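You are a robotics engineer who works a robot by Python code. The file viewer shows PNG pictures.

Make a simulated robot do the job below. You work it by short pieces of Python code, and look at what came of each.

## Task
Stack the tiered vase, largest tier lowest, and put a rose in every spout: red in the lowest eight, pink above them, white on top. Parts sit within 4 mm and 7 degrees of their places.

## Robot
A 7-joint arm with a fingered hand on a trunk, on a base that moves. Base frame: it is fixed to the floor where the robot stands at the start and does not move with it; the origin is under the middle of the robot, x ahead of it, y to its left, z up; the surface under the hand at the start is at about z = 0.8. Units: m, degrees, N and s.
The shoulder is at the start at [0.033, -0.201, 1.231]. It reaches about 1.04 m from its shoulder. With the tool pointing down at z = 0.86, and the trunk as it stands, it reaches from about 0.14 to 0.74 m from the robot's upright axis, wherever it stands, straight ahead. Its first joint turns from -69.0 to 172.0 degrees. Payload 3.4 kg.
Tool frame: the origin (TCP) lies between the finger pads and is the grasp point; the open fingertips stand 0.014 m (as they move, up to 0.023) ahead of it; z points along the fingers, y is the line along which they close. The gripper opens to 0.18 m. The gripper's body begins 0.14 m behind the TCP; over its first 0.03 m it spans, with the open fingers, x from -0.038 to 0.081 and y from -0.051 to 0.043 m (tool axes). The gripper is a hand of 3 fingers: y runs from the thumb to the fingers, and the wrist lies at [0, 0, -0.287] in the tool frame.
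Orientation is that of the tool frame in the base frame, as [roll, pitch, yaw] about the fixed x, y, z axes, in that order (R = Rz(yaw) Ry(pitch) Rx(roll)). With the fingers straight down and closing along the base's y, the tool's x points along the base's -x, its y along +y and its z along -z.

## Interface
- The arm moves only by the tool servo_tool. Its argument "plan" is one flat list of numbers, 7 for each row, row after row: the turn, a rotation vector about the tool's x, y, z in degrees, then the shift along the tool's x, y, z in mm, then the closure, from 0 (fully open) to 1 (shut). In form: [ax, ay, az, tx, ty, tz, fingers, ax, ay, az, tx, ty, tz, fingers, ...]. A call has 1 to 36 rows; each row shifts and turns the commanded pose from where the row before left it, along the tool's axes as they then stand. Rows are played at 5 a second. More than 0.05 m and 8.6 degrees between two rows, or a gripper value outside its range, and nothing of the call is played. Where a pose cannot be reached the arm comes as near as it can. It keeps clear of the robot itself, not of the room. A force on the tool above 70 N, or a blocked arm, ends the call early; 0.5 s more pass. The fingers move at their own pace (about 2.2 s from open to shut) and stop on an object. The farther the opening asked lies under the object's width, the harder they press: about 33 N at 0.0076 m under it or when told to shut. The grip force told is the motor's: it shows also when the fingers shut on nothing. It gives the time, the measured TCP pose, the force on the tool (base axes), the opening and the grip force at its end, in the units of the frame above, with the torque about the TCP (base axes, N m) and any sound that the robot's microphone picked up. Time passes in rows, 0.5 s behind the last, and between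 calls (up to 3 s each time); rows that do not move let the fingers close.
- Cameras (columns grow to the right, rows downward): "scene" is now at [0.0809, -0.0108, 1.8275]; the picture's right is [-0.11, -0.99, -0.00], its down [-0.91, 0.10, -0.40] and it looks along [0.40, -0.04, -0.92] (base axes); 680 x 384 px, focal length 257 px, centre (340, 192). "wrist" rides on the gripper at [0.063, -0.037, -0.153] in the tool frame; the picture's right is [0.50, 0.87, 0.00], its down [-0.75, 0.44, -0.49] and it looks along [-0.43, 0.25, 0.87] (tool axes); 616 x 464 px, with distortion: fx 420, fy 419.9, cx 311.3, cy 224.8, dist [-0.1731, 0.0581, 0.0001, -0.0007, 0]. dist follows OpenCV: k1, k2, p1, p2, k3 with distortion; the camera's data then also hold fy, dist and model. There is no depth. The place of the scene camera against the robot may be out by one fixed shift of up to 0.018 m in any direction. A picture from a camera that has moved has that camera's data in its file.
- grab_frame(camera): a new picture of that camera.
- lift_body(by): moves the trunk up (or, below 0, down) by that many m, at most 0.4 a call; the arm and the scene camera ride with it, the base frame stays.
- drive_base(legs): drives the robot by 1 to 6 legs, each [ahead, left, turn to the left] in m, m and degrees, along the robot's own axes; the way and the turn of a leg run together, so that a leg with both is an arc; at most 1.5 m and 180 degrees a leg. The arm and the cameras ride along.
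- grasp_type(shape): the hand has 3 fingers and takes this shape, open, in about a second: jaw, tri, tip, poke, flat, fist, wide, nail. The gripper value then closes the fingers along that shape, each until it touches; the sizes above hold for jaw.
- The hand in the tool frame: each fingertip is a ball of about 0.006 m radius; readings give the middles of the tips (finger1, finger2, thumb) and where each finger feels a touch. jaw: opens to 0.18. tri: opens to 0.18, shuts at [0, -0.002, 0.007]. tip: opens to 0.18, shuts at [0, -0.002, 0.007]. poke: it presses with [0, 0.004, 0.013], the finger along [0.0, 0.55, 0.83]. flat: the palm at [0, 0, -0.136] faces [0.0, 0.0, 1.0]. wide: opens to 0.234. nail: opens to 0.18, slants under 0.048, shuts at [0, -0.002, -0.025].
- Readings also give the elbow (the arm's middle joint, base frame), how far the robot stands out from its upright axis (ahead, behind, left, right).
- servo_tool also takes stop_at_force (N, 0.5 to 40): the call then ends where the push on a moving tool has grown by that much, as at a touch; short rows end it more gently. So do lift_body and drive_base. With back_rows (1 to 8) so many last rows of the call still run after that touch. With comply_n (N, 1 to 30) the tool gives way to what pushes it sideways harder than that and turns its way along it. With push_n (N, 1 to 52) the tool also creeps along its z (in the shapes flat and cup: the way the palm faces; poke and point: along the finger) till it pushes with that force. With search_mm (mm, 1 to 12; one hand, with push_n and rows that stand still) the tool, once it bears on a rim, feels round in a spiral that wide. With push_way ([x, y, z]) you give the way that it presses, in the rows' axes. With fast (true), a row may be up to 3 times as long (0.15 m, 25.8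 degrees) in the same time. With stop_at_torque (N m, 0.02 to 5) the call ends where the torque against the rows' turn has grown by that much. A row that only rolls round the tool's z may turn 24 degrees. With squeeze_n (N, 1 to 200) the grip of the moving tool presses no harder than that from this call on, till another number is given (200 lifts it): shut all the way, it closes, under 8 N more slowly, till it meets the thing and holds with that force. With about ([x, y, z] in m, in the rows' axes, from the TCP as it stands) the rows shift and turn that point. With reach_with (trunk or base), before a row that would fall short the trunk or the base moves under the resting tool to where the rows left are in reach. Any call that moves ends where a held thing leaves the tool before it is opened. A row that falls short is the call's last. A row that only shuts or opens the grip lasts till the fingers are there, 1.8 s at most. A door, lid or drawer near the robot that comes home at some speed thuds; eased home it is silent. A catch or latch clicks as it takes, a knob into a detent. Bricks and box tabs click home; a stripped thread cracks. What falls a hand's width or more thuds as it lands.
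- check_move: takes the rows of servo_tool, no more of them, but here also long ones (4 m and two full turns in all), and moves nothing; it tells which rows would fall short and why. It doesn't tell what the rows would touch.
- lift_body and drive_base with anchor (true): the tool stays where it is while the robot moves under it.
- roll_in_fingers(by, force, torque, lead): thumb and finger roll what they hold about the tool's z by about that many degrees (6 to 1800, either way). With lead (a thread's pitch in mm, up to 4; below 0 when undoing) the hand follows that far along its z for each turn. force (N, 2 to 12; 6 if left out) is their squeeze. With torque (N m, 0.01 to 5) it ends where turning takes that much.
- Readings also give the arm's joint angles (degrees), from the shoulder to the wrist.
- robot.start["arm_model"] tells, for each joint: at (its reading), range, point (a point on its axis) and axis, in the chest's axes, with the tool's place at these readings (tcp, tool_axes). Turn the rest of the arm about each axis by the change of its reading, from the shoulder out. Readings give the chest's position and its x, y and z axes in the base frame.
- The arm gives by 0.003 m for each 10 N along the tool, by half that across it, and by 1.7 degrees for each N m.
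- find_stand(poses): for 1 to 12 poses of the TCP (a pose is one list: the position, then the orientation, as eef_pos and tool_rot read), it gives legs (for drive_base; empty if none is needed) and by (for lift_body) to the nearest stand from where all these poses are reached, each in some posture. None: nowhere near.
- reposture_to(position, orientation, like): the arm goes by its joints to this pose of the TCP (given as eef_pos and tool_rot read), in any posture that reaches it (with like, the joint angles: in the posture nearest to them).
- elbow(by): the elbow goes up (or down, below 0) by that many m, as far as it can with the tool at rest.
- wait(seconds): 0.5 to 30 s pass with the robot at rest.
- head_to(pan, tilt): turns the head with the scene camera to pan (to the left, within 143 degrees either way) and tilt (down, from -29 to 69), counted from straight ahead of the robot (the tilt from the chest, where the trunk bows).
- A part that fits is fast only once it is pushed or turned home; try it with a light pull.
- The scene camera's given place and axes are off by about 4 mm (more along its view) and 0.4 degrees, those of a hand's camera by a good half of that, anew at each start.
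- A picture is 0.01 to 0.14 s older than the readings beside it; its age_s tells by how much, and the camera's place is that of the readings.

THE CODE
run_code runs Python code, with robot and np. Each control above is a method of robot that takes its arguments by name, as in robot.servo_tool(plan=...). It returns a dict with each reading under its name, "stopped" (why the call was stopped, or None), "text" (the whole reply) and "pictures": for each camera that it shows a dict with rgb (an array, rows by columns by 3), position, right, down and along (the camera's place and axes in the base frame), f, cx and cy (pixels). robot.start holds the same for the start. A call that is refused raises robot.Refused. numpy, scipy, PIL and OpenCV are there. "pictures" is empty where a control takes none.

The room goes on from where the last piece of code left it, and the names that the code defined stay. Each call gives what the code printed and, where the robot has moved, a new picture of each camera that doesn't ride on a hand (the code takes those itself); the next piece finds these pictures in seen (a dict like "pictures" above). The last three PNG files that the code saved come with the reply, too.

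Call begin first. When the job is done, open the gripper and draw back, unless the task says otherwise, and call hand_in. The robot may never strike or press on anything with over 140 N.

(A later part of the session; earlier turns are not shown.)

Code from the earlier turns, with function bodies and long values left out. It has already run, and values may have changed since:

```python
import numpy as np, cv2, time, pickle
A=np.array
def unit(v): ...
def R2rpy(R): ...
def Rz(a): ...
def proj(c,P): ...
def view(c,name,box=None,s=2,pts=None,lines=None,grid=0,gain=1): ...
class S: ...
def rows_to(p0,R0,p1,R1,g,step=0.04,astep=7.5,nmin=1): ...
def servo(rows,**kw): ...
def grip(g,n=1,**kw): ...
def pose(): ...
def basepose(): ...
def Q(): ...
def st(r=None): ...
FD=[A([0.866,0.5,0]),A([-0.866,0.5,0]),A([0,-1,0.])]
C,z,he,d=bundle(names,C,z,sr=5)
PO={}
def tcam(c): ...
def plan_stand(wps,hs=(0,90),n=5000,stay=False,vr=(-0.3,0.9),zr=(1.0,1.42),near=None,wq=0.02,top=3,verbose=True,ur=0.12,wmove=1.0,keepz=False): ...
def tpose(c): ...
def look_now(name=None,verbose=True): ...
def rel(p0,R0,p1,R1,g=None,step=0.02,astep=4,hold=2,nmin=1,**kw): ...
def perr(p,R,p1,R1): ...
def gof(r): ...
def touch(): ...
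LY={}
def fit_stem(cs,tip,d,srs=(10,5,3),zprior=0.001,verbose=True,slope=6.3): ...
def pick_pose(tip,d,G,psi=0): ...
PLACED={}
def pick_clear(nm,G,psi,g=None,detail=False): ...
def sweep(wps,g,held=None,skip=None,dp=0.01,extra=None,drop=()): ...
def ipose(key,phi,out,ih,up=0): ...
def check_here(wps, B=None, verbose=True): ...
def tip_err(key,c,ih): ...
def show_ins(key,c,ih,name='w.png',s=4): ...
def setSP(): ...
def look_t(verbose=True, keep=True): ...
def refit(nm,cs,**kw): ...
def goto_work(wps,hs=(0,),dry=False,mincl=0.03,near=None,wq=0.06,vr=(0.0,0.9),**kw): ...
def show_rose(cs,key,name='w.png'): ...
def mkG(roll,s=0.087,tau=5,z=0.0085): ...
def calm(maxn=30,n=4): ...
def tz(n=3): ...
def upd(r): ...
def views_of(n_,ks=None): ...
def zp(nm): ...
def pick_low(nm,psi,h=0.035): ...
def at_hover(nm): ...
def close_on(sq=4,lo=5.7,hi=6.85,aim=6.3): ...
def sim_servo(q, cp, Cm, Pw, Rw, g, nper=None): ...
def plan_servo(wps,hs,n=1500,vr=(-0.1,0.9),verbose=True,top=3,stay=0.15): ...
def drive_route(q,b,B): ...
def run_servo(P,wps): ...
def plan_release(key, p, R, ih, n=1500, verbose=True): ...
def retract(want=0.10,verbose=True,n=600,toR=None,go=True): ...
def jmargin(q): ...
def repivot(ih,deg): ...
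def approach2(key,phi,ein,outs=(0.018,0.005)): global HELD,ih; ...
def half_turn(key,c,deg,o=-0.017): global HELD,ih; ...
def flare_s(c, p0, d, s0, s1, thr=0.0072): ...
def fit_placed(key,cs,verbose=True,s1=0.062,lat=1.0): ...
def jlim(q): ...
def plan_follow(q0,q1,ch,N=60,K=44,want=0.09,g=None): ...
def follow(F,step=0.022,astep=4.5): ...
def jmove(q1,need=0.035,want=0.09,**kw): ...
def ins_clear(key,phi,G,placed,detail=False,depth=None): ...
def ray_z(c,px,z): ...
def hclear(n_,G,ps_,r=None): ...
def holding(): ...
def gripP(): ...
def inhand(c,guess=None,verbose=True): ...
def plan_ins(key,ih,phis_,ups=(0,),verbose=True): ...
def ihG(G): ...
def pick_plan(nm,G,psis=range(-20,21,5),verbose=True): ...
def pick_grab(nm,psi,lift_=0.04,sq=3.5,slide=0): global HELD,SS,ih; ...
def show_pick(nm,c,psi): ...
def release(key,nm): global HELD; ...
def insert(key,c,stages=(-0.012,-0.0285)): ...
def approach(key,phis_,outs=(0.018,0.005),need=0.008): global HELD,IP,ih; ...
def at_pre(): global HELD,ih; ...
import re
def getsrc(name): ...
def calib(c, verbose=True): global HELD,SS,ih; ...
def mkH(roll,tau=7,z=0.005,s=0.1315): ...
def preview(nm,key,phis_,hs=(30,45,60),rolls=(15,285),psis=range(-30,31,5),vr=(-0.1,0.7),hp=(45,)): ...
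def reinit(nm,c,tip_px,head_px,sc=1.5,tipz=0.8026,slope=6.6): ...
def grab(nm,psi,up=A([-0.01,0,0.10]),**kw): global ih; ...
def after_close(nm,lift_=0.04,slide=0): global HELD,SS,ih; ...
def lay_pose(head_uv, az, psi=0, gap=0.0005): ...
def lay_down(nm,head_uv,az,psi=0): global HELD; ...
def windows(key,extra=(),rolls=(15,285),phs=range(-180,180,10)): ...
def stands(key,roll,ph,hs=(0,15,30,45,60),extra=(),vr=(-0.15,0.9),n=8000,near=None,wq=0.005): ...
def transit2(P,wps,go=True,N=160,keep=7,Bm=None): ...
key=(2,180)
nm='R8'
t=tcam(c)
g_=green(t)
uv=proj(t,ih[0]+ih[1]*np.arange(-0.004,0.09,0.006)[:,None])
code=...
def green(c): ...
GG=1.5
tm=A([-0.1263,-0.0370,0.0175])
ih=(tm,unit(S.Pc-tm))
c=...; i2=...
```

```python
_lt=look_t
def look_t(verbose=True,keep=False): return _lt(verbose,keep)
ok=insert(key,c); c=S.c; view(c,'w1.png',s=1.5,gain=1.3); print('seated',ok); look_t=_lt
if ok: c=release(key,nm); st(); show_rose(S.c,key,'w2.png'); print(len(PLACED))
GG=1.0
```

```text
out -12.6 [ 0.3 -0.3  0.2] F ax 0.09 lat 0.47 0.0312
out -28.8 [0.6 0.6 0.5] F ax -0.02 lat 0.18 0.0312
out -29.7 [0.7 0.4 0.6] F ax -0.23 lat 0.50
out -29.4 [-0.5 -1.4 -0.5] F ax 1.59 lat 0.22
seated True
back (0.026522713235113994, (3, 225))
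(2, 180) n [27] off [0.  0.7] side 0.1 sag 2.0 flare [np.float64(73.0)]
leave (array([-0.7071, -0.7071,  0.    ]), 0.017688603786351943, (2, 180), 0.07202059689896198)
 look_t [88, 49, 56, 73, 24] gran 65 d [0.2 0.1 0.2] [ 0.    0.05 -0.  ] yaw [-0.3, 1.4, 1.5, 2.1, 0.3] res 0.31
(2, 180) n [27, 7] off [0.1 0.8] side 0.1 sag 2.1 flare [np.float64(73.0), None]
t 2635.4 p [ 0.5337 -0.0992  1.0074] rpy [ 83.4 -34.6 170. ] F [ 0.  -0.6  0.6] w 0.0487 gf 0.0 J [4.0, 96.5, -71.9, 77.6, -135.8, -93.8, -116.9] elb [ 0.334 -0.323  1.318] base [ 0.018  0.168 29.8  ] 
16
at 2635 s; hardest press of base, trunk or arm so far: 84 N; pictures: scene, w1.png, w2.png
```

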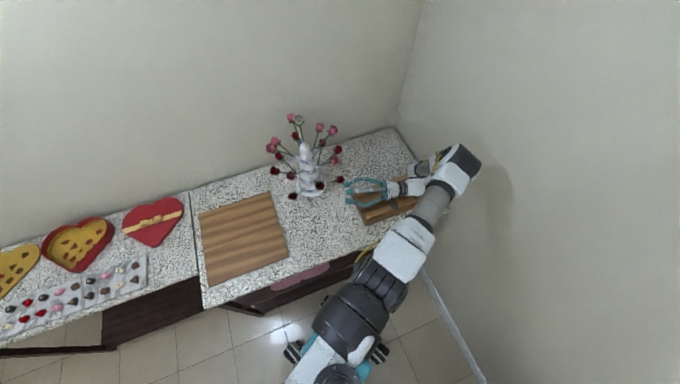

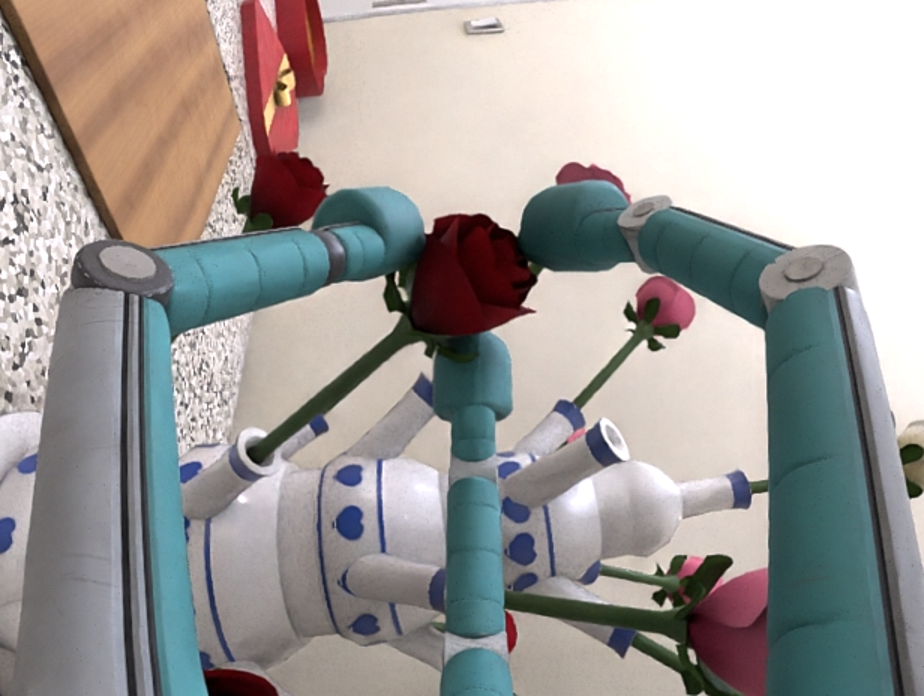

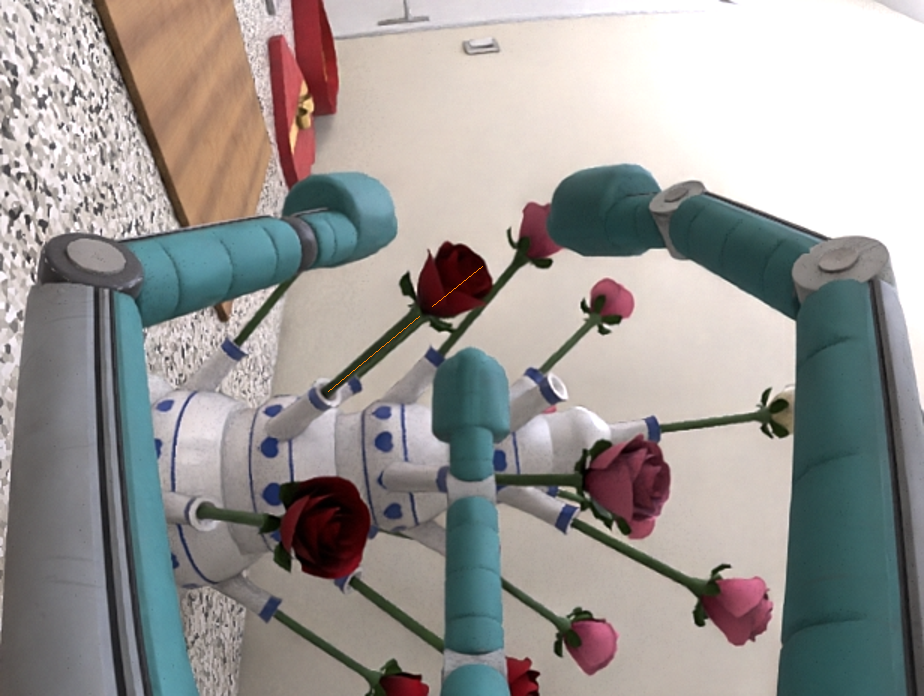

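```python
src=open('lib2.py').read()
for n in ['mkG','gframe','close_on','gof','rtip','grip','show_pick','rose_sdf','fine']: print(getsrc(n))
for m in re.finditer(r'^def pick_grab\(',src,re.M): print(m.start())
ms=[m.start() for m in re.finditer(r'^def pick_grab\(',src,re.M)]
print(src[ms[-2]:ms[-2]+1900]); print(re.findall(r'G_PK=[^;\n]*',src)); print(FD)
```

```text
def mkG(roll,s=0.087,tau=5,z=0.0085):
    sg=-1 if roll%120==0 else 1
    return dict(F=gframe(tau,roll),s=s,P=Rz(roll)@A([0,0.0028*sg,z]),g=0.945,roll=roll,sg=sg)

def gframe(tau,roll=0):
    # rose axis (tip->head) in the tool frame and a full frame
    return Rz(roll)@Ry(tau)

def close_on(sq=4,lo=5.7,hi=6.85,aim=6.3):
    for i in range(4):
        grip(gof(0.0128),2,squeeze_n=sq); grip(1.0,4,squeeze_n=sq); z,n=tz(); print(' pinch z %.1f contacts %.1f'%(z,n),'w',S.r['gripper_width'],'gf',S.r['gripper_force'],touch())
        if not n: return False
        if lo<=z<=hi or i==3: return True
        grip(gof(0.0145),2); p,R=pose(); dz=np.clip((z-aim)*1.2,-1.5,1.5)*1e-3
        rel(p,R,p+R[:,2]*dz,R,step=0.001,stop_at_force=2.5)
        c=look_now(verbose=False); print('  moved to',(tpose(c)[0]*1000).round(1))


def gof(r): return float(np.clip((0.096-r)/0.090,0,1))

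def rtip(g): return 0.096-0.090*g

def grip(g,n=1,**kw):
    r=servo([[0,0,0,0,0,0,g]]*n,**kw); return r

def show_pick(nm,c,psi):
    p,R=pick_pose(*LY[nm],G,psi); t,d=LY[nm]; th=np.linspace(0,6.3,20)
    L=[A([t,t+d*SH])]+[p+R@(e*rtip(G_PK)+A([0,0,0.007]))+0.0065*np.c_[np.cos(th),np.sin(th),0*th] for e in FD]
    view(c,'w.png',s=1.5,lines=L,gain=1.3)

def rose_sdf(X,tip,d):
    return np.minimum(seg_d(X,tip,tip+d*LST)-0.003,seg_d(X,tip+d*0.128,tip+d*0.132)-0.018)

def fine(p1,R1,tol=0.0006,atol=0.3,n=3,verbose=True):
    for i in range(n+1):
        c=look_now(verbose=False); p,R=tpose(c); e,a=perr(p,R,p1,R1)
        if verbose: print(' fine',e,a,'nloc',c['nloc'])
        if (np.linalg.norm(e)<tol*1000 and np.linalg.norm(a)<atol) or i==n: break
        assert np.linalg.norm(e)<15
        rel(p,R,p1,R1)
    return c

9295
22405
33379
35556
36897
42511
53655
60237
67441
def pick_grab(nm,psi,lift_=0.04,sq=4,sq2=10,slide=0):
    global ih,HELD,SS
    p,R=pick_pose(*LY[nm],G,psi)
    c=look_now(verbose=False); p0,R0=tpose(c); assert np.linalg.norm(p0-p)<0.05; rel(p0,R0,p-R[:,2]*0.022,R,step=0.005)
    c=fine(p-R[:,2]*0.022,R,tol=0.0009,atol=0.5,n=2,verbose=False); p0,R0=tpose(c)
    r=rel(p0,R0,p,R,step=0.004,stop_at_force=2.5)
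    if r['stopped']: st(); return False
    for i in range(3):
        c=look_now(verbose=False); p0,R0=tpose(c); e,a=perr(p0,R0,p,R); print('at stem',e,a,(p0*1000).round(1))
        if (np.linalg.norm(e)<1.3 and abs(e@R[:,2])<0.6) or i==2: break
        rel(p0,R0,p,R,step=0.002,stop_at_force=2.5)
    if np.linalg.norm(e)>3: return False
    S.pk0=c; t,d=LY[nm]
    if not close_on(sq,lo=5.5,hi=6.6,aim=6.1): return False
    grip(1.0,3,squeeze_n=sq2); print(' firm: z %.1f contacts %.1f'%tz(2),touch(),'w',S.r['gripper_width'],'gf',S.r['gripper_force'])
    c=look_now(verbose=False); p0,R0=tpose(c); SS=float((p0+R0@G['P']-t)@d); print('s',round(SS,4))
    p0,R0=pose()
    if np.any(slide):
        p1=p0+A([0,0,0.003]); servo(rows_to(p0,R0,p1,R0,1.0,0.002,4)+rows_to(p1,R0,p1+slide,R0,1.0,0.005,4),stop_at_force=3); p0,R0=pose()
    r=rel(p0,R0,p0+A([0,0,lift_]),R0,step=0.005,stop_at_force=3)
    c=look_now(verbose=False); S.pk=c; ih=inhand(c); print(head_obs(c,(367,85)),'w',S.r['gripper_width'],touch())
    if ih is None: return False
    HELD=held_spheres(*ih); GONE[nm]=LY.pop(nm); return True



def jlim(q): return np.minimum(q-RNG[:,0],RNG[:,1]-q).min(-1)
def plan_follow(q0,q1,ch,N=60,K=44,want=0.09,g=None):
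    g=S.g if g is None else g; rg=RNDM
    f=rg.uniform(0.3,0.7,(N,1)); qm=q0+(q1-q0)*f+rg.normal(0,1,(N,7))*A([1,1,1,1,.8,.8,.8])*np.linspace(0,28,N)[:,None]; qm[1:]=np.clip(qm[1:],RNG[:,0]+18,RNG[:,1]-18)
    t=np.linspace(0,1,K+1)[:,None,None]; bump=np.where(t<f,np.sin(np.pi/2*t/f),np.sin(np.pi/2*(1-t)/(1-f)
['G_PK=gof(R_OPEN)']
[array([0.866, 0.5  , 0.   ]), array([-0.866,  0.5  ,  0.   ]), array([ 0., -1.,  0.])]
at 2635 s; hardest press of base, trunk or arm so far: 84 N; pictures: none, as the robot has not moved
```

```python
nm='P8'; key=(4,180)
t_,d_=LY[nm]; d_=unit(A([d_[0],d_[1],np.hypot(d_[0],d_[1])*np.tan(np.radians(7.0))])); LY[nm]=(A([t_[0],t_[1],0.8008]),d_)
G_ST=gof(0.018); res=[]
for roll in (0,60,120,180,240,300):
  for s in (0.075,0.085):
    for tau in (-5,0,5,10):
      for ps_ in (-15,-10,-5,0,5,10,15):
        G_=mkG(roll,s=s,tau=tau); d=pick_clear(nm,G_,ps_,g=G_ST,detail=True); res.append((min(d['right']-0.004,d['rack'],d['table']+0.002,d['head']+0.004),roll,s,tau,ps_,{k:round(v*1000,1) for k,v in d.items() if v<0.04}))
for roll in (0,60,120,180,240,300):
    for r_ in sorted([r for r in res if r[1]==roll],key=lambda r:-r[0])[:2]:
        G_=mkG(roll,s=r_[2],tau=r_[3]); p,R=pick_pose(*LY[nm],G_,r_[4]); print(round(r_[0]*1000,1),r_[1:],R2rpy(R).round(0))
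```

```text
11.9 (0, 0.075, 5, 0, {'right': 15.9, 'table': 10.4, 'rack': 19.7, 'head': 11.6}) [180.  -2. -49.]
11.6 (0, 0.075, 5, -5, {'right': 19.7, 'table': 9.6, 'rack': 16.2, 'head': 11.6}) [175.  -2. -49.]
11.6 (60, 0.075, 0, 5, {'right': 30.5, 'table': 9.6, 'rack': 15.3, 'head': 13.1}) [176.  -8.  12.]
11.4 (60, 0.085, -5, 10, {'right': 25.1, 'table': 9.5, 'rack': 13.2, 'head': 7.4}) [174. -15.  12.]
11.9 (120, 0.075, 5, 0, {'right': 15.9, 'table': 10.4, 'rack': 19.7, 'head': 11.6}) [178.   1.  71.]
11.6 (120, 0.075, 5, -5, {'right': 19.7, 'table': 9.6, 'rack': 16.2, 'head': 11.6}) [-179.    5.   71.]
11.6 (180, 0.075, 0, 5, {'right': 30.5, 'table': 9.6, 'rack': 15.3, 'head': 13.1}) [175.   7. 131.]
11.4 (180, 0.085, -5, 10, {'right': 25.1, 'table': 9.5, 'rack': 13.2, 'head': 7.4}) [170.  12. 130.]
11.6 (240, 0.075, 5, -5, {'right': 19.7, 'table': 9.6, 'rack': 16.2, 'head': 11.6}) [-176.   -3. -169.]
11.6 (240, 0.075, 0, -5, {'right': 24.5, 'table': 9.6, 'rack': 18.6, 'head': 13.1}) [-171.   -1. -169.]
10.0 (300, 0.075, 0, -5, {'right': 14.4, 'table': 8.0, 'rack': 10.0, 'head': 13.1}) [-176.   -8. -109.]
9.7 (300, 0.075, -5, 0, {'right': 16.0, 'table': 7.7, 'rack': 15.6, 'head': 14.9}) [-170.   -6. -109.]
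at 2635 s; hardest press of base, trunk or arm so far: 84 N; pictures: none, as the robot has not moved
```

```python
GS=mkG(0,s=0.082,tau=2); ps_=-5
print({k:round(v*1000,1) for k,v in pick_clear(nm,GS,ps_,g=G_ST,detail=True).items() if v<0.04})
p,R=pick_pose(*LY[nm],GS,ps_)
def dvec(az,sl=6.6): return A([np.cos(np.radians(az))*np.cos(np.radians(sl)),np.sin(np.radians(az))*np.cos(np.radians(sl)),np.sin(np.radians(sl))])
LYN=(A([0.400,-0.245,0.8026]),dvec(-90))
pn,Rn=pick_pose(*LYN,GS,0); GH=mkH(15); ph,Rh=pick_pose(*LYN,GH,0)
wps=[(p-R[:,2]*0.11,R),(p,R),(pn,Rn),(ph-Rh[:,2]*0.05,Rh),(ph,Rh),(ph-Rh[:,2]*0.12,Rh)]
for h in (30,): 
    for near in (Q(),A([-25,110,-95,70,-122,-55,40])): P=plan_stand(wps,hs=(h,),keepz=True,near=near,top=2,wq=0.02,vr=(0.0,0.6))
old=LY[nm]; LY[nm]=LYN; print({k:round(v*1000,1) for k,v in pick_clear(nm,GH,0,detail=True).items() if v<0.04}); LY[nm]=old
for a in ((15,60),(15,75),(15,90),(15,-120),(285,-90),(285,-65),(285,115)): stands(key,*a,hs=(30,))
```

```text
{'right': 17.3, 'table': 10.5, 'rack': 14.2, 'head': 7.0}
B [ 0.025  0.371 30.     1.305] q0 [ -32.  106. -103.   62.   55.   54. -140.] q1 [ -28.  117. -100.   82.   52.   52. -119.] jm 30 cl 0.048 jump 13 sc 37.2
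B [ 0.025  0.384 30.     1.305] q0 [ -33.  103. -104.   57.   56.   56. -139.] q1 [ -27.  116. -102.   79.   51.   53. -118.] jm 31 cl 0.048 jump 16 sc 36.7
B [ 0.025  0.36  30.     1.305] q0 [ -28.  108. -103.   66.   52.   51. -140.] q1 [ -26.  119. -100.   85.   50.   49. -119.] jm 28 cl 0.048 jump 11 sc 34.8
B [ 0.025  0.368 30.     1.305] q0 [ -20.  107. -108.   62.   47.   51. -137.] q1 [ -17.  118. -104.   82.   43.   48. -114.] jm 27 cl 0.048 jump 11 sc 34.4
{'table': 15.0, 'rack': 8.2, 'head': 5.2}
(4, 180) 15 60 34 B [ 0.025  0.052 30.     1.305] q0 [  6. 126. -43. 103.  12.  80.  91.] q1 [-21. 115. -21.  74.  10.  93.  91.] jm 21 cl 0.073 jump 8 sc 39.8
B [ 0.025  0.075 30.     1.305] q0 [ 10. 123. -45. 100.   8.  83.  93.] q1 [-19. 111. -19.  70.   5.  95.  94.] jm 20 cl 0.081 jump 8 sc 38.4
(4, 180) 15 75 37 B [ 0.025  0.116 30.     1.305] q0 [ 43. 118. -72. 103.   5.  78.  98.] q1 [ 38. 107. -71.  85.   4.  86.  95.] jm 29 cl 0.062 jump 4 sc 47.5
B [ 0.014  0.104 30.     1.305] q0 [ 39. 117. -69. 103.   7.  77.  98.] q1 [ 32. 106. -66.  84.   5.  85.  95.] jm 30 cl 0.055 jump 4 sc 46.5
(4, 180) 15 90 42 B [-0.002  0.156 30.     1.305] q0 [ 61. 119. -91. 102.  11.  75.  96.] q1 [  57.  106. -100.   82.   15.   86.   85.] jm 28 cl 0.083 jump 4 sc 47.1
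B [ 0.018  0.168 29.8    1.305] q0 [  78.  121. -100.  102.    1.   76.  104.] q1 [  77.  109. -113.   82.    7.   86.   90.] jm 26 cl 0.085 jump 4 sc 47.0
(4, 180) 15 -120 40 B [-0.094  0.899 30.     1.305] q0 [  23.  106. -110.   66.   -7.  -64.  -70.] q1 [ 26. 104. -97.  85.  -6. -84. -87.] jm 31 cl 0.142 jump 8 sc 49.7
B [-0.079  0.897 30.     1.305] q0 [  12.  107. -105.   70.   -4.  -66.  -64.] q1 [ 15. 105. -91.  88.  -3. -85. -83.] jm 30 cl 0.142 jump 8 sc 48.0
(4, 180) 285 -90 42 B [-0.085  0.887 30.     1.305] q0 [  8. 116. -77.  77.  35. -60. -14.] q1 [ -9. 106. -45.  86.  34. -86. -15.] jm 29 cl 0.137 jump 14 sc 47.3
B [-0.076  0.889 30.     1.305] q0 [ 31. 114. -85.  77.  27. -65. -23.] q1 [ 29. 100. -71.  86.  23. -91. -24.] jm 24 cl 0.138 jump 10 sc 42.2
(4, 180) 285 -65 36 B [ 0.025  0.895 30.     1.305] q0 [ 12. 122. -71.  76.  66. -67. -37.] q1 [  7. 116. -51.  88.  61. -89. -26.] jm 25 cl 0.131 jump 11 sc 42.8
B [ 0.025  0.89  30.     1.305] q0 [ 12. 123. -70.  77.  66. -67. -36.] q1 [  7. 116. -50.  89.  61. -89. -26.] jm 24 cl 0.131 jump 9 sc 42.2
(4, 180) 285 115 43 B [-0.057  0.09  30.     1.305] q0 [  18.  119.  -61.  106. -122.  -71.  -14.] q1 [   8.  104.  -58.   86. -127.  -79.  -13.] jm 26 cl 0.064 jump 6 sc 47.0
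B [-0.037  0.152 30.     1.305] q0 [  42.  120.  -78.  103. -134.  -71.   -4.] q1 [  37.  105.  -84.   81. -135.  -83.   -7.] jm 26 cl 0.098 jump 5 sc 46.5
at 2635 s; hardest press of base, trunk or arm so far: 84 N; pictures: none, as the robot has not moved
```

```python
for roll,tau,ps_ in ((0,2,-5),(120,2,-5),(240,2,-5),(60,0,5),(180,0,5)):
    G_=mkG(roll,s=0.082,tau=tau); p,R=pick_pose(*LY[nm],G_,ps_); pn,Rn=pick_pose(*LYN,G_,0)
    w=[(p-R[:,2]*0.11,R),(p,R),(pn,Rn),(pn-Rn[:,2]*0.11,Rn)]
    print(roll,{k:round(v*1000,1) for k,v in pick_clear(nm,G_,ps_,g=G_ST,detail=True).items() if v<0.04})
    P=plan_stand(w,hs=(30,),keepz=True,near=Q(),top=2,wq=0.04,vr=(0.0,0.6),n=8000)
print(getsrc('armclear'))
```

```text
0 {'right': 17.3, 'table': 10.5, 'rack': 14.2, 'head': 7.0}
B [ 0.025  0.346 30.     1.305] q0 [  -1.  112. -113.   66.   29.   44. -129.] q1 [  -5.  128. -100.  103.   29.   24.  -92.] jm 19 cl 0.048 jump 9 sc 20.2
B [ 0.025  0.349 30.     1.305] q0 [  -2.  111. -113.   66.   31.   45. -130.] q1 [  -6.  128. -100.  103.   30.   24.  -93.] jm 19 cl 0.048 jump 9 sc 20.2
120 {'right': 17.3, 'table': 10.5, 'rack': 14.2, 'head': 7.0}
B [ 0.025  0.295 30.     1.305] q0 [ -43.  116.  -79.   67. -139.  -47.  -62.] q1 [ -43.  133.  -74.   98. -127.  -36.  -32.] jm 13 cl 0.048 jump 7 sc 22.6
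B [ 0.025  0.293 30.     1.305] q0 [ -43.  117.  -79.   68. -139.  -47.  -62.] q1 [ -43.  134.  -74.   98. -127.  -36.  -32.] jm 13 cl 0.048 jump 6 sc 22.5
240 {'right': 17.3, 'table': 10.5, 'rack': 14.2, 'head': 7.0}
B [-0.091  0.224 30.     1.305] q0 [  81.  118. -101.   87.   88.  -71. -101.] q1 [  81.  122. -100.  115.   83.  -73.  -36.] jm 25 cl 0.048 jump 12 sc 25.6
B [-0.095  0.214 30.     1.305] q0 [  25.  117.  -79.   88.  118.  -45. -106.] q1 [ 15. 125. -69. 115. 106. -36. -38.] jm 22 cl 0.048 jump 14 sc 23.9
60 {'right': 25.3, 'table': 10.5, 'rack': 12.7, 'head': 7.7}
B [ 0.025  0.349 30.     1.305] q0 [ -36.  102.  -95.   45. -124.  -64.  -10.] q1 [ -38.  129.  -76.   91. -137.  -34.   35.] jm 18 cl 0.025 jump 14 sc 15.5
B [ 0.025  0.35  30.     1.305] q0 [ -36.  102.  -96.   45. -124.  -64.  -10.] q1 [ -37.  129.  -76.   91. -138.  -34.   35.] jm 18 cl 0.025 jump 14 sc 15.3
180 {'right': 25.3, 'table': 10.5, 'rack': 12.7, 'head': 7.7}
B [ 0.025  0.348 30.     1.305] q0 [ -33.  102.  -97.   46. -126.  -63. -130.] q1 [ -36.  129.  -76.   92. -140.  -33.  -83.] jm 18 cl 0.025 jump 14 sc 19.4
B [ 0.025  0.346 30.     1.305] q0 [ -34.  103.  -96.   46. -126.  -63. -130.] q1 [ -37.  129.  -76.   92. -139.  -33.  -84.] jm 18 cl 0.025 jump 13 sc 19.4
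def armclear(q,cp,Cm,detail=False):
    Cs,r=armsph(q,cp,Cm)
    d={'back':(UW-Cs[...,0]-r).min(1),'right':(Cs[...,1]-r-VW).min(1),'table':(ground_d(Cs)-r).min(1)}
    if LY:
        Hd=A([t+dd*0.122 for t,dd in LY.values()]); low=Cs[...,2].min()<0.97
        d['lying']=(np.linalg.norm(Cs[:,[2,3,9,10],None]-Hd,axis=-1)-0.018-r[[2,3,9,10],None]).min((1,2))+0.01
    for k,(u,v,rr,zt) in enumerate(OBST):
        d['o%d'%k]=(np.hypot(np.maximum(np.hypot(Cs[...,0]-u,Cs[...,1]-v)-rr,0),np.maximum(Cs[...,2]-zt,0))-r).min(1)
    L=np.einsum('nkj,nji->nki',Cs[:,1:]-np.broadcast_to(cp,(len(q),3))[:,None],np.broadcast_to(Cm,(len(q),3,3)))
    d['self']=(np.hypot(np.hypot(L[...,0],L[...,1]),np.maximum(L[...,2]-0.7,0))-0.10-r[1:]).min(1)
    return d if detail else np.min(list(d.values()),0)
at 2635 s; hardest press of base, trunk or arm so far: 84 N; pictures: none, as the robot has not moved
```

```python
for roll,tau,ps_ in ((0,2,-5),(120,2,-5),(240,2,-5)):
    G_=mkG(roll,s=0.082,tau=tau); p,R=pick_pose(*LY[nm],G_,ps_); pn,Rn=pick_pose(*LYN,G_,0)
    w=[(p-R[:,2]*0.11,R),(p,R),(pn,Rn),(pn-Rn[:,2]*0.06,Rn)]
    for h in (30,45,60):
        print(roll,end=' '); P=plan_stand(w,hs=(h,),keepz=True,near=Q(),top=1,wq=0.01,vr=(-0.1,0.6),n=8000,ur=0.2)
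```

```text
0 B [ 0.025  0.38  30.     1.305] q0 [ -25.  104. -108.   58.   51.   54. -137.] q1 [ -17.  119.  -95.   96.   48.   28. -106.] jm 28 cl 0.048 jump 14 sc 40.0
0 B [ 0.017  0.287 45.     1.305] q0 [ -29.  101. -115.   60. -117.  -59.   48.] q1 [ -23.  115.  -99.   92. -123.  -35.   81.] jm 32 cl 0.048 jump 8 sc 44.5
0 B [-0.084  0.187 60.     1.305] q0 [ -39.   95. -118.   65. -104.  -65.   51.] q1 [ -28.  112. -103.   93. -114.  -40.   86.] jm 27 cl 0.048 jump 7 sc 39.3
120 B [-0.158  0.192 30.     1.305] q0 [ 18. 111. -66.  81. 116. -51.  17.] q1 [ 12. 113. -61. 105. 101. -42.  87.] jm 34 cl 0.048 jump 12 sc 44.0
120 B [ 0.017  0.289 45.     1.305] q0 [ -32.  100. -114.   60. -116.  -60.  -72.] q1 [ -26.  115.  -98.   92. -122.  -36.  -40.] jm 32 cl 0.048 jump 8 sc 46.1
120 B [-0.123  0.162 60.     1.305] q0 [ -35.  100. -114.   66. -113.  -60.  -63.] q1 [ -29.  115.  -96.   93. -122.  -36.  -24.] jm 31 cl 0.048 jump 7 sc 44.6
240 B [-0.171  0.228 30.     1.305] q0 [  27.  106.  -69.   70.  114.  -58. -109.] q1 [ 22. 110. -67.  98. 101. -47. -40.] jm 37 cl 0.048 jump 13 sc 45.2
240 B [ 0.017  0.289 45.     1.305] q0 [ -37.  102. -116.   82.   80.   59.  -38.] q1 [ -28.  116. -103.  112.   86.   36.  -14.] jm 29 cl 0.048 jump 8 sc 39.8
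240 B [-0.171  0.16  60.     1.305] q0 [ -33.  102. -118.   81.   75.   58.  -19.] q1 [ -25.  117. -101.  107.   74.   33.   15.] jm 29 cl 0.048 jump 7 sc 38.5
at 2635 s; hardest press of base, trunk or arm so far: 84 N; pictures: none, as the robot has not moved
```

```python
G=GS; psi=-5; G_PK=G_ST
p,R=pick_pose(*LY[nm],G,psi); pn,Rn=pick_pose(*LYN,G,0); wps=[(p-R[:,2]*0.11,R),(p,R),(pn,Rn),(pn-Rn[:,2]*0.06,Rn)]
retract(); grip(G_ST,2)
r=goto_work(wps,hs=(45,),near=A([-25,101,-112,60,-117,-59,48]),wq=0.04,vr=(0.1,0.45)); st()
if r is not None:
    b=basepose(); upd(robot.head_to(pan=float(np.clip(np.degrees(np.arctan2(-0.3-b[1],0.5-b[0]))-b[2],-140,140)),tilt=60))
    c=look_now('h'); fs=fit_stem([c],*LY[nm],**zp(nm)); show_pick(nm,c,psi)
    if fs is not None: print('flare',flare_s(c,*fs,0.09,0.12))
```

```text
retract [-0.08 -0.   -0.02] [ -8.  43. -12.] sweep 0.068 end 0.107 drive 0.107 [  -7.  114.  -80.  103. -126.  -77.  -97.]
B [ 0.017  0.289 45.     1.304] q [ -32.  100. -114.   60. -116.  -60.   48.] [ -26.  115.  -98.   92. -122.  -36.   80.] jm 32 cl 0.048
transit via [-0.08  0.29 29.8 ] [-0.05  0.15  0.12  7.05] [ -35.  129. -113.  101. -116.  -57.   23.] clearance 0.091  drive 0.108
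 follow: cl 0.091 jm 21 dev 9 jump 3 [ -44.  126. -112.  100. -109.  -63.   20.]
from here: jm 21 cl 0.048 jump 8 [ -33.  114.  -96.   91. -116.  -41.   78.]
t 2668.3 p [ 0.4067 -0.4748  0.9288] rpy [175.1  -4.9 -48.7] F [0.5 0.2 0.3] w 0.0234 gf 0.1 J [-41.2, 98.6, -110.2, 59.3, -110.3, -63.0, 45.8] elb [ 0.457 -0.099  1.334] base [ 0.017  0.291 45.3  ] 
loc: few matches 4
stem n [28] tips [True] tip [ 354.5 -427.3  800.8] az -48.2 slope 7.0 res 0.07 dia 4.9
flare 0.10700000000000001
at 2670 s; hardest press of base, trunk or arm so far: 84 N; pictures: scene, w.png
```

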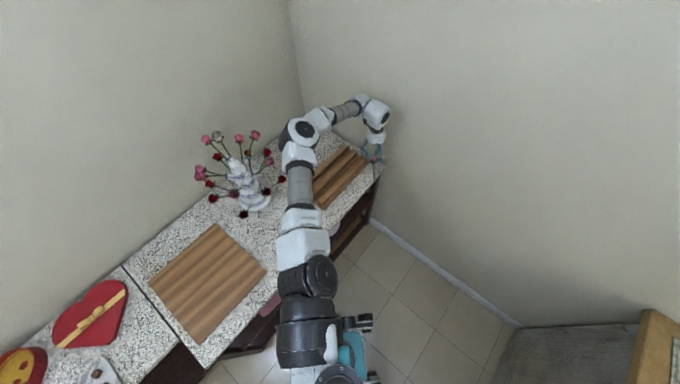

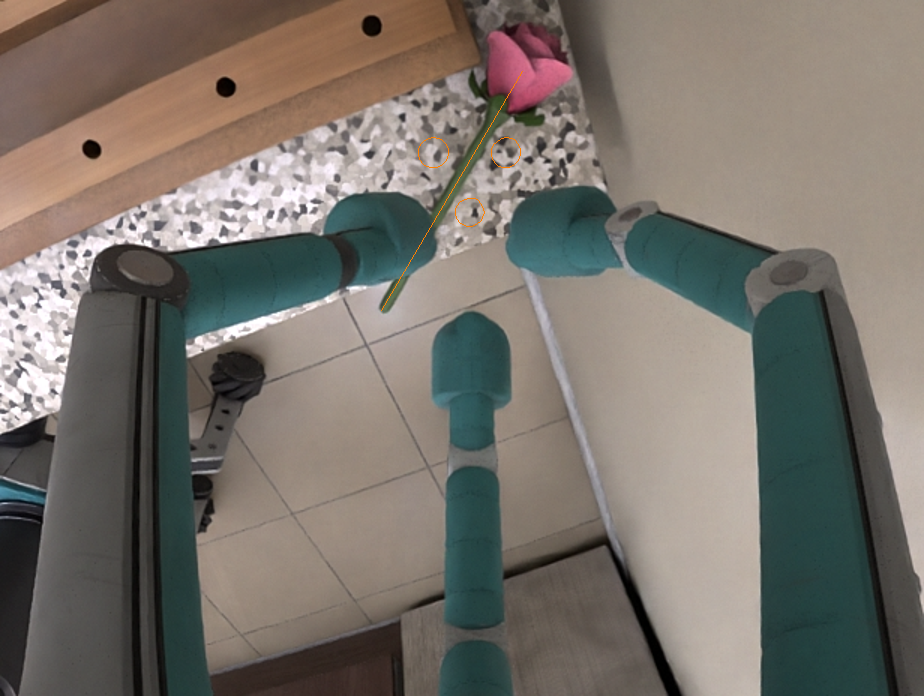

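```python
t_,d_=fs; az_=np.degrees(np.arctan2(d_[1],d_[0])); LY[nm]=(A([t_[0],t_[1],0.7996]),dvec(az_,7.8)); refit(nm,[c],**zp(nm))
c=pick_low(nm,psi); st()
if c is not None:
    show_pick(nm,c,psi); print('flare',flare_s(c,*LY[nm],0.09,0.12),c['nloc']); print({k:round(v*1000,1) for k,v in pick_clear(nm,G,psi,detail=True).items() if v<0.03})
    fit_stem([C['h'],c],*LY[nm],zprior=0.004,slope=7.8,tipz=0.7996)
```

```text
stem n [28] tips [True] tip [ 354.  -427.2  799.6] az -48.0 slope 7.8 res 0.07 dia 4.9
P8 shift 0.4 mm, 0.2 deg
loc: few matches 1
stem n [44] tips [True] tip [ 355.2 -427.4  799.6] az -48.1 slope 7.8 res 0.09 dia 5.0
P8 shift 1.1 mm, 0.1 deg
t 2673.1 p [ 0.4082 -0.485   0.8539] rpy [175.2  -6.  -48.3] F [ 0.3 -0.2 -0.2] w 0.0234 gf 0.2 J [-38.7, 92.2, -104.7, 53.6, -113.8, -54.9, 47.8] elb [ 0.44  -0.115  1.298] base [ 0.017  0.291 45.3  ] 
flare 0.10700000000000001 0
{'right': 17.8, 'table': 10.4, 'rack': 13.5, 'head': 7.0}
stem n [28, 44] tips [True, True] tip [ 348.9 -424.6  788.5] az -48.4 slope 6.6 res 0.15 dia 5.2
at 2673 s; hardest press of base, trunk or arm so far: 84 N; pictures: scene, w.png
```

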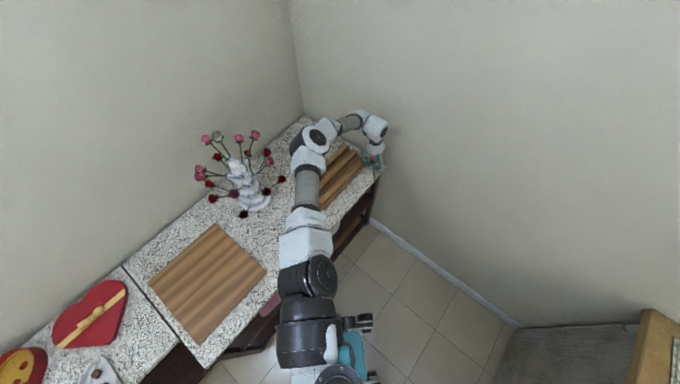

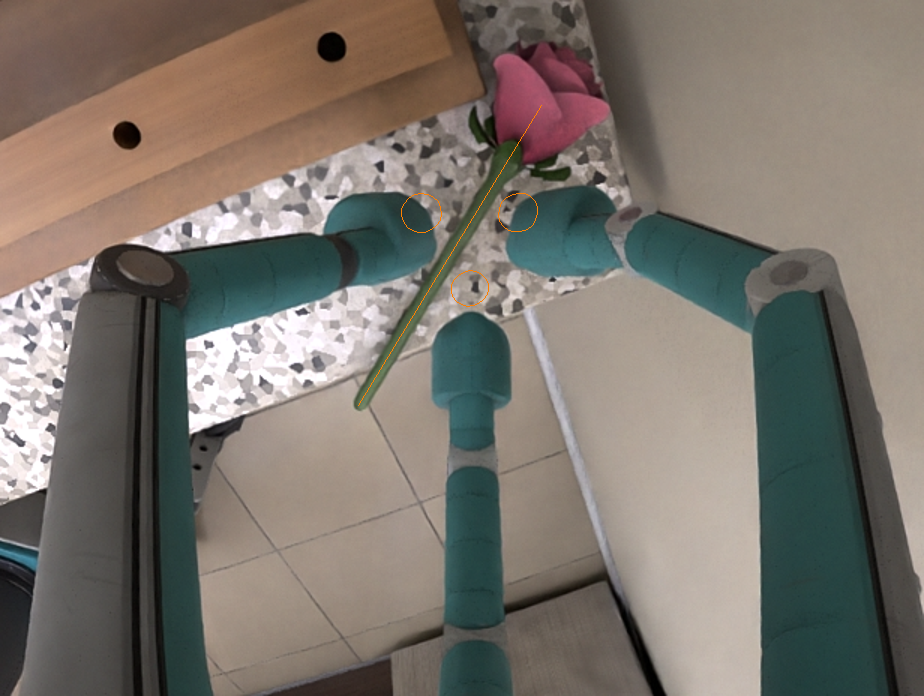

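```python
p,R=pick_pose(*LY[nm],G,psi)
c=look_now(verbose=False); p0,R0=tpose(c); rel(p0,R0,p-R[:,2]*0.015,R,step=0.004,stop_at_force=2.5); calm(n=3)
c=look_now(verbose=False); refit(nm,[c],srs=(8,5,3),**zp(nm)); p,R=pick_pose(*LY[nm],G,psi); p0,R0=tpose(c); print(perr(p0,R0,p-R[:,2]*0.015,R))
r=rel(p0,R0,p,R,step=0.003,stop_at_force=2.5); calm(n=3)
c=look_now(verbose=False); refit(nm,[c],srs=(8,5,3),**zp(nm)); p,R=pick_pose(*LY[nm],G,psi); p0,R0=tpose(c); e,a=perr(p0,R0,p,R); print('at stem',e,a,touch()); view(c,'w0.png',s=1.5,gain=1.3)
if np.linalg.norm(e)>1.0 and not r['stopped']:
    r=rel(p0,R0,p,R,step=0.001,stop_at_force=2.5); calm(n=3); c=look_now(verbose=False); p0,R0=tpose(c); e,a=perr(p0,R0,p,R); print('at stem',e,a)
if np.linalg.norm(e)<2.2 and not r['stopped']:
    ok=close_on(4,lo=5.5,hi=6.6,aim=6.1); print(ok); c=look_now(verbose=False); view(c,'w1.png',s=1.5,gain=1.3); st()
```

```text
stem n [44] tips [True] tip [ 354.5 -426.9  799.6] az -48.0 slope 7.8 res 0.11 dia 5.0
P8 shift 0.8 mm, 0.0 deg
(array([0.8, 0.2, 1.6]), array([-0.04, -0.27, -0.12]))
stem n [44] tips [True] tip [ 354.5 -427.   799.6] az -48.1 slope 7.8 res 0.16 dia 5.2
P8 shift 0.2 mm, 0.1 deg
at stem [-1.7 -0.5 -1.3] [0.08 0.56 0.45] {}
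at stem [ 0.5 -0.2 -0.1] [ 0.04 -0.03 -0.08]
 pinch z 7.7 contacts 3.0 w 0.0052 gf 3.7 {'touch': [[0.0029, 0.0004, 0.0077], [-0.0036, 0.0011, 0.0078], [0.0002, -0.0061, 0.0077]]}
  moved to [ 407.7 -489.1  818.5]
 pinch z 5.5 contacts 3.0 w 0.0066 gf 4.1 {'touch': [[0.0019, 0.0015, 0.0061], [-0.0041, 0.0015, 0.006], [0.0008, -0.0062, 0.0046]]}
True
t 2690.4 p [ 0.4076 -0.4885  0.8182] rpy [175.1  -5.8 -48.4] F [-0.5 -0.4  0.2] w 0.0066 gf 4.1 J [-37.3, 88.0, -102.8, 48.8, -116.9, -52.6, 50.6] elb [ 0.427 -0.129  1.273] base [ 0.017  0.291 45.3  ]
at 2690 s; hardest press of base, trunk or arm so far: 84 N; pictures: scene, w0.png, w1.png
```

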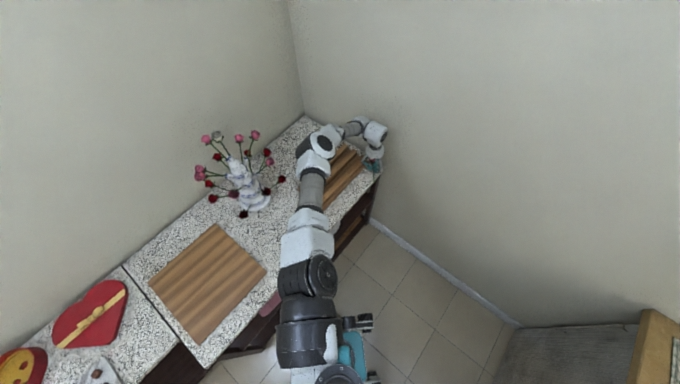

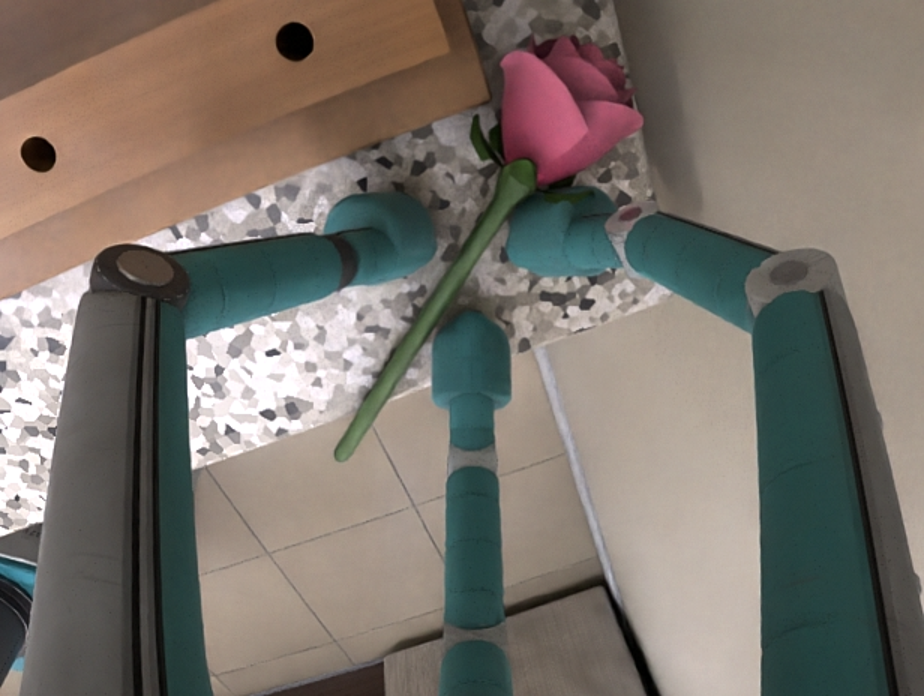

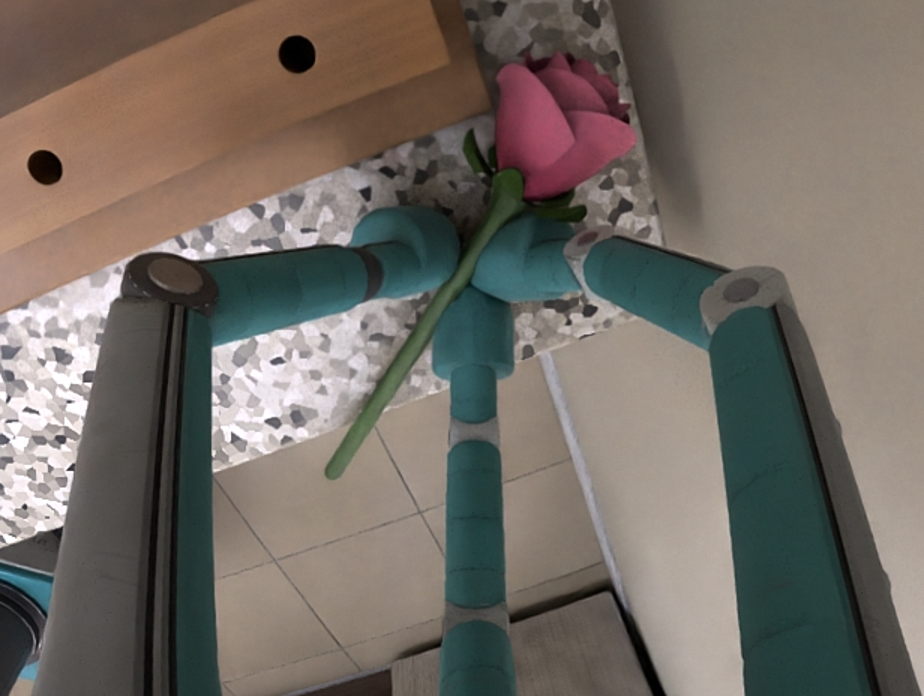

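```python
grip(1.0,2,squeeze_n=6); print(tz(2))
p0,R0=pose(); t_,d_=LY[nm]; dh=unit(A([d_[0],d_[1],0])); az0=np.degrees(np.arctan2(d_[1],d_[0]))
W_=[(p0+A([0,0,0.003]),R0),(p0+A([0,0,0.003])-dh*0.024,R0),(A([0.394,-0.44,p0[2]+0.003]),Rz(-75-az0)@R0)]
print(sweep([(p0,R0)]+W_,1.0,None,skip=nm,drop=('table',))); check_here(W_)
rows=[]; pp,RR=p0,R0
for (p1,R1),sp_ in zip(W_,(0.0015,0.004,0.004)): rows+=rows_to(pp,RR,p1,R1,1.0,sp_,2.5); pp,RR=p1,R1
r=servo(rows+[[0,0,0,0,0,0,1.0]]*2,stop_at_force=3); st(); print(touch())
c=look_now(verbose=False); view(c,'w1.png',s=1.5,gain=1.3)
```

```text
(np.float64(5.4799999999999995), np.float64(2.5))
(0.016808379073077757, 'rack')
from here: jm 29 cl 0.050 jump 8 [ -35.   96.  -97.   63. -125.  -45.   77.]
t 2695.8 p [ 0.3929 -0.4391  0.8209] rpy [175.3  -5.9 -75.4] F [-0.4  0.7  0.2] w 0.0066 gf 5.7 J [-35.1, 95.7, -97.7, 63.1, -123.7, -45.4, 76.0] elb [ 0.453 -0.105  1.31 ] base [ 0.017  0.291 45.3  ] 
{'touch': [[0.0017, 0.0015, 0.0064], None, [0.0008, -0.0063, 0.004]]}
at 2696 s; hardest press of base, trunk or arm so far: 84 N; pictures: scene, w1.png
```

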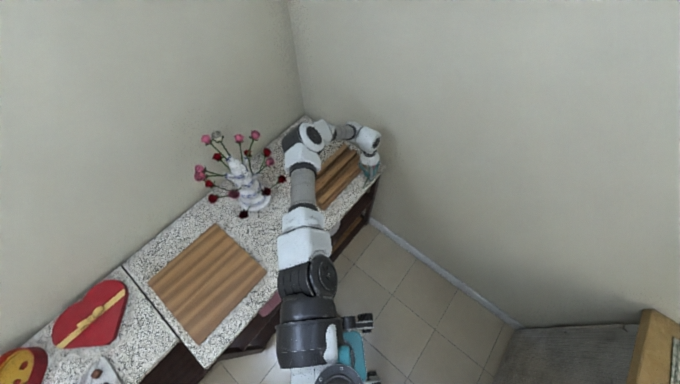

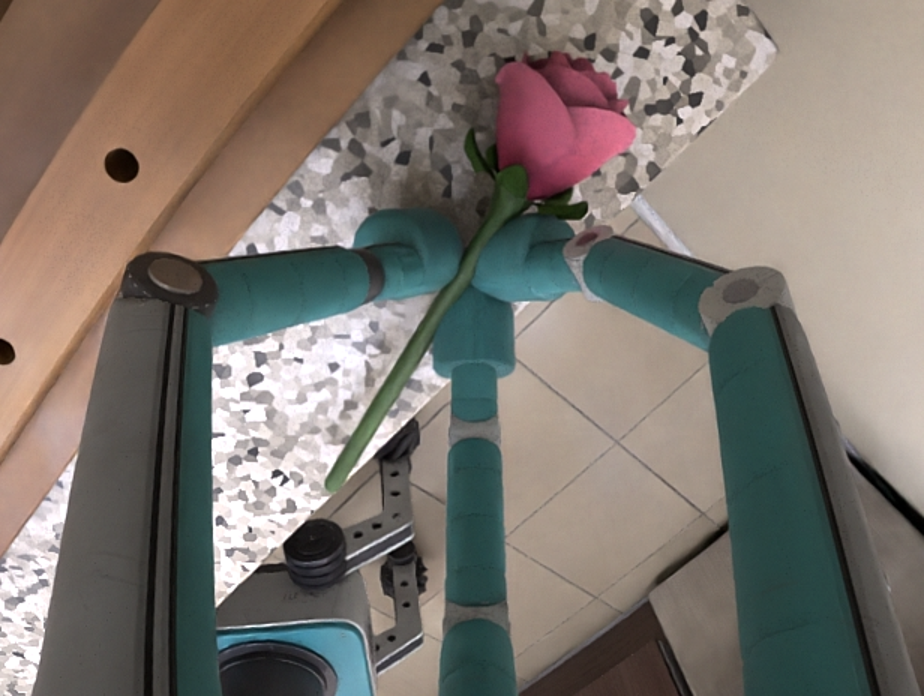

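```python
p1,R1=pose(); p2=A([0.4025,-0.327,p0[2]+0.003]); R2=Rz(-91-az0)@R0
print(sweep([(p1,R1),(p2,R2)],1.0,None,skip=nm,drop=('table',))); check_here([(p2,R2)])
r=servo(rows_to(p1,R1,p2,R2,1.0,0.005,2)+rows_to(p2,R2,p2-A([0,0,0.0025]),R2,1.0,0.001,2)+[[0,0,0,0,0,0,1.0]]*2,stop_at_force=3); st(); print(touch())
c=look_now(verbose=True); view(c,'w0.png',s=1.5,gain=1.3)
grip(gof(0.0128),3); grip(gof(0.018),2); c=look_now(verbose=False); view(c,'w1.png',s=1.5,gain=1.3)
```

```text
(0.01092333001752028, 'rack')
from here: jm 30 cl 0.096 jump 6 [ -36.  109.  -85.   85. -130.  -32.   94.]
t 2702.1 p [ 0.4027 -0.3258  0.8185] rpy [174.7  -5.9 -91. ] F [ 0.1  1.2 -0.6] w 0.0066 gf 6.2 J [-36.4, 108.2, -84.6, 85.3, -129.2, -31.7, 92.6] elb [ 0.486 -0.055  1.373] base [ 0.017  0.291 45.3  ] 
{'touch': [[0.0026, 0.0017, 0.0064], None, [-0.0002, -0.0059, 0.0053]]}
loc: few matches 7
at 2704 s; hardest press of base, trunk or arm so far: 84 N; pictures: scene, w0.png, w1.png
```

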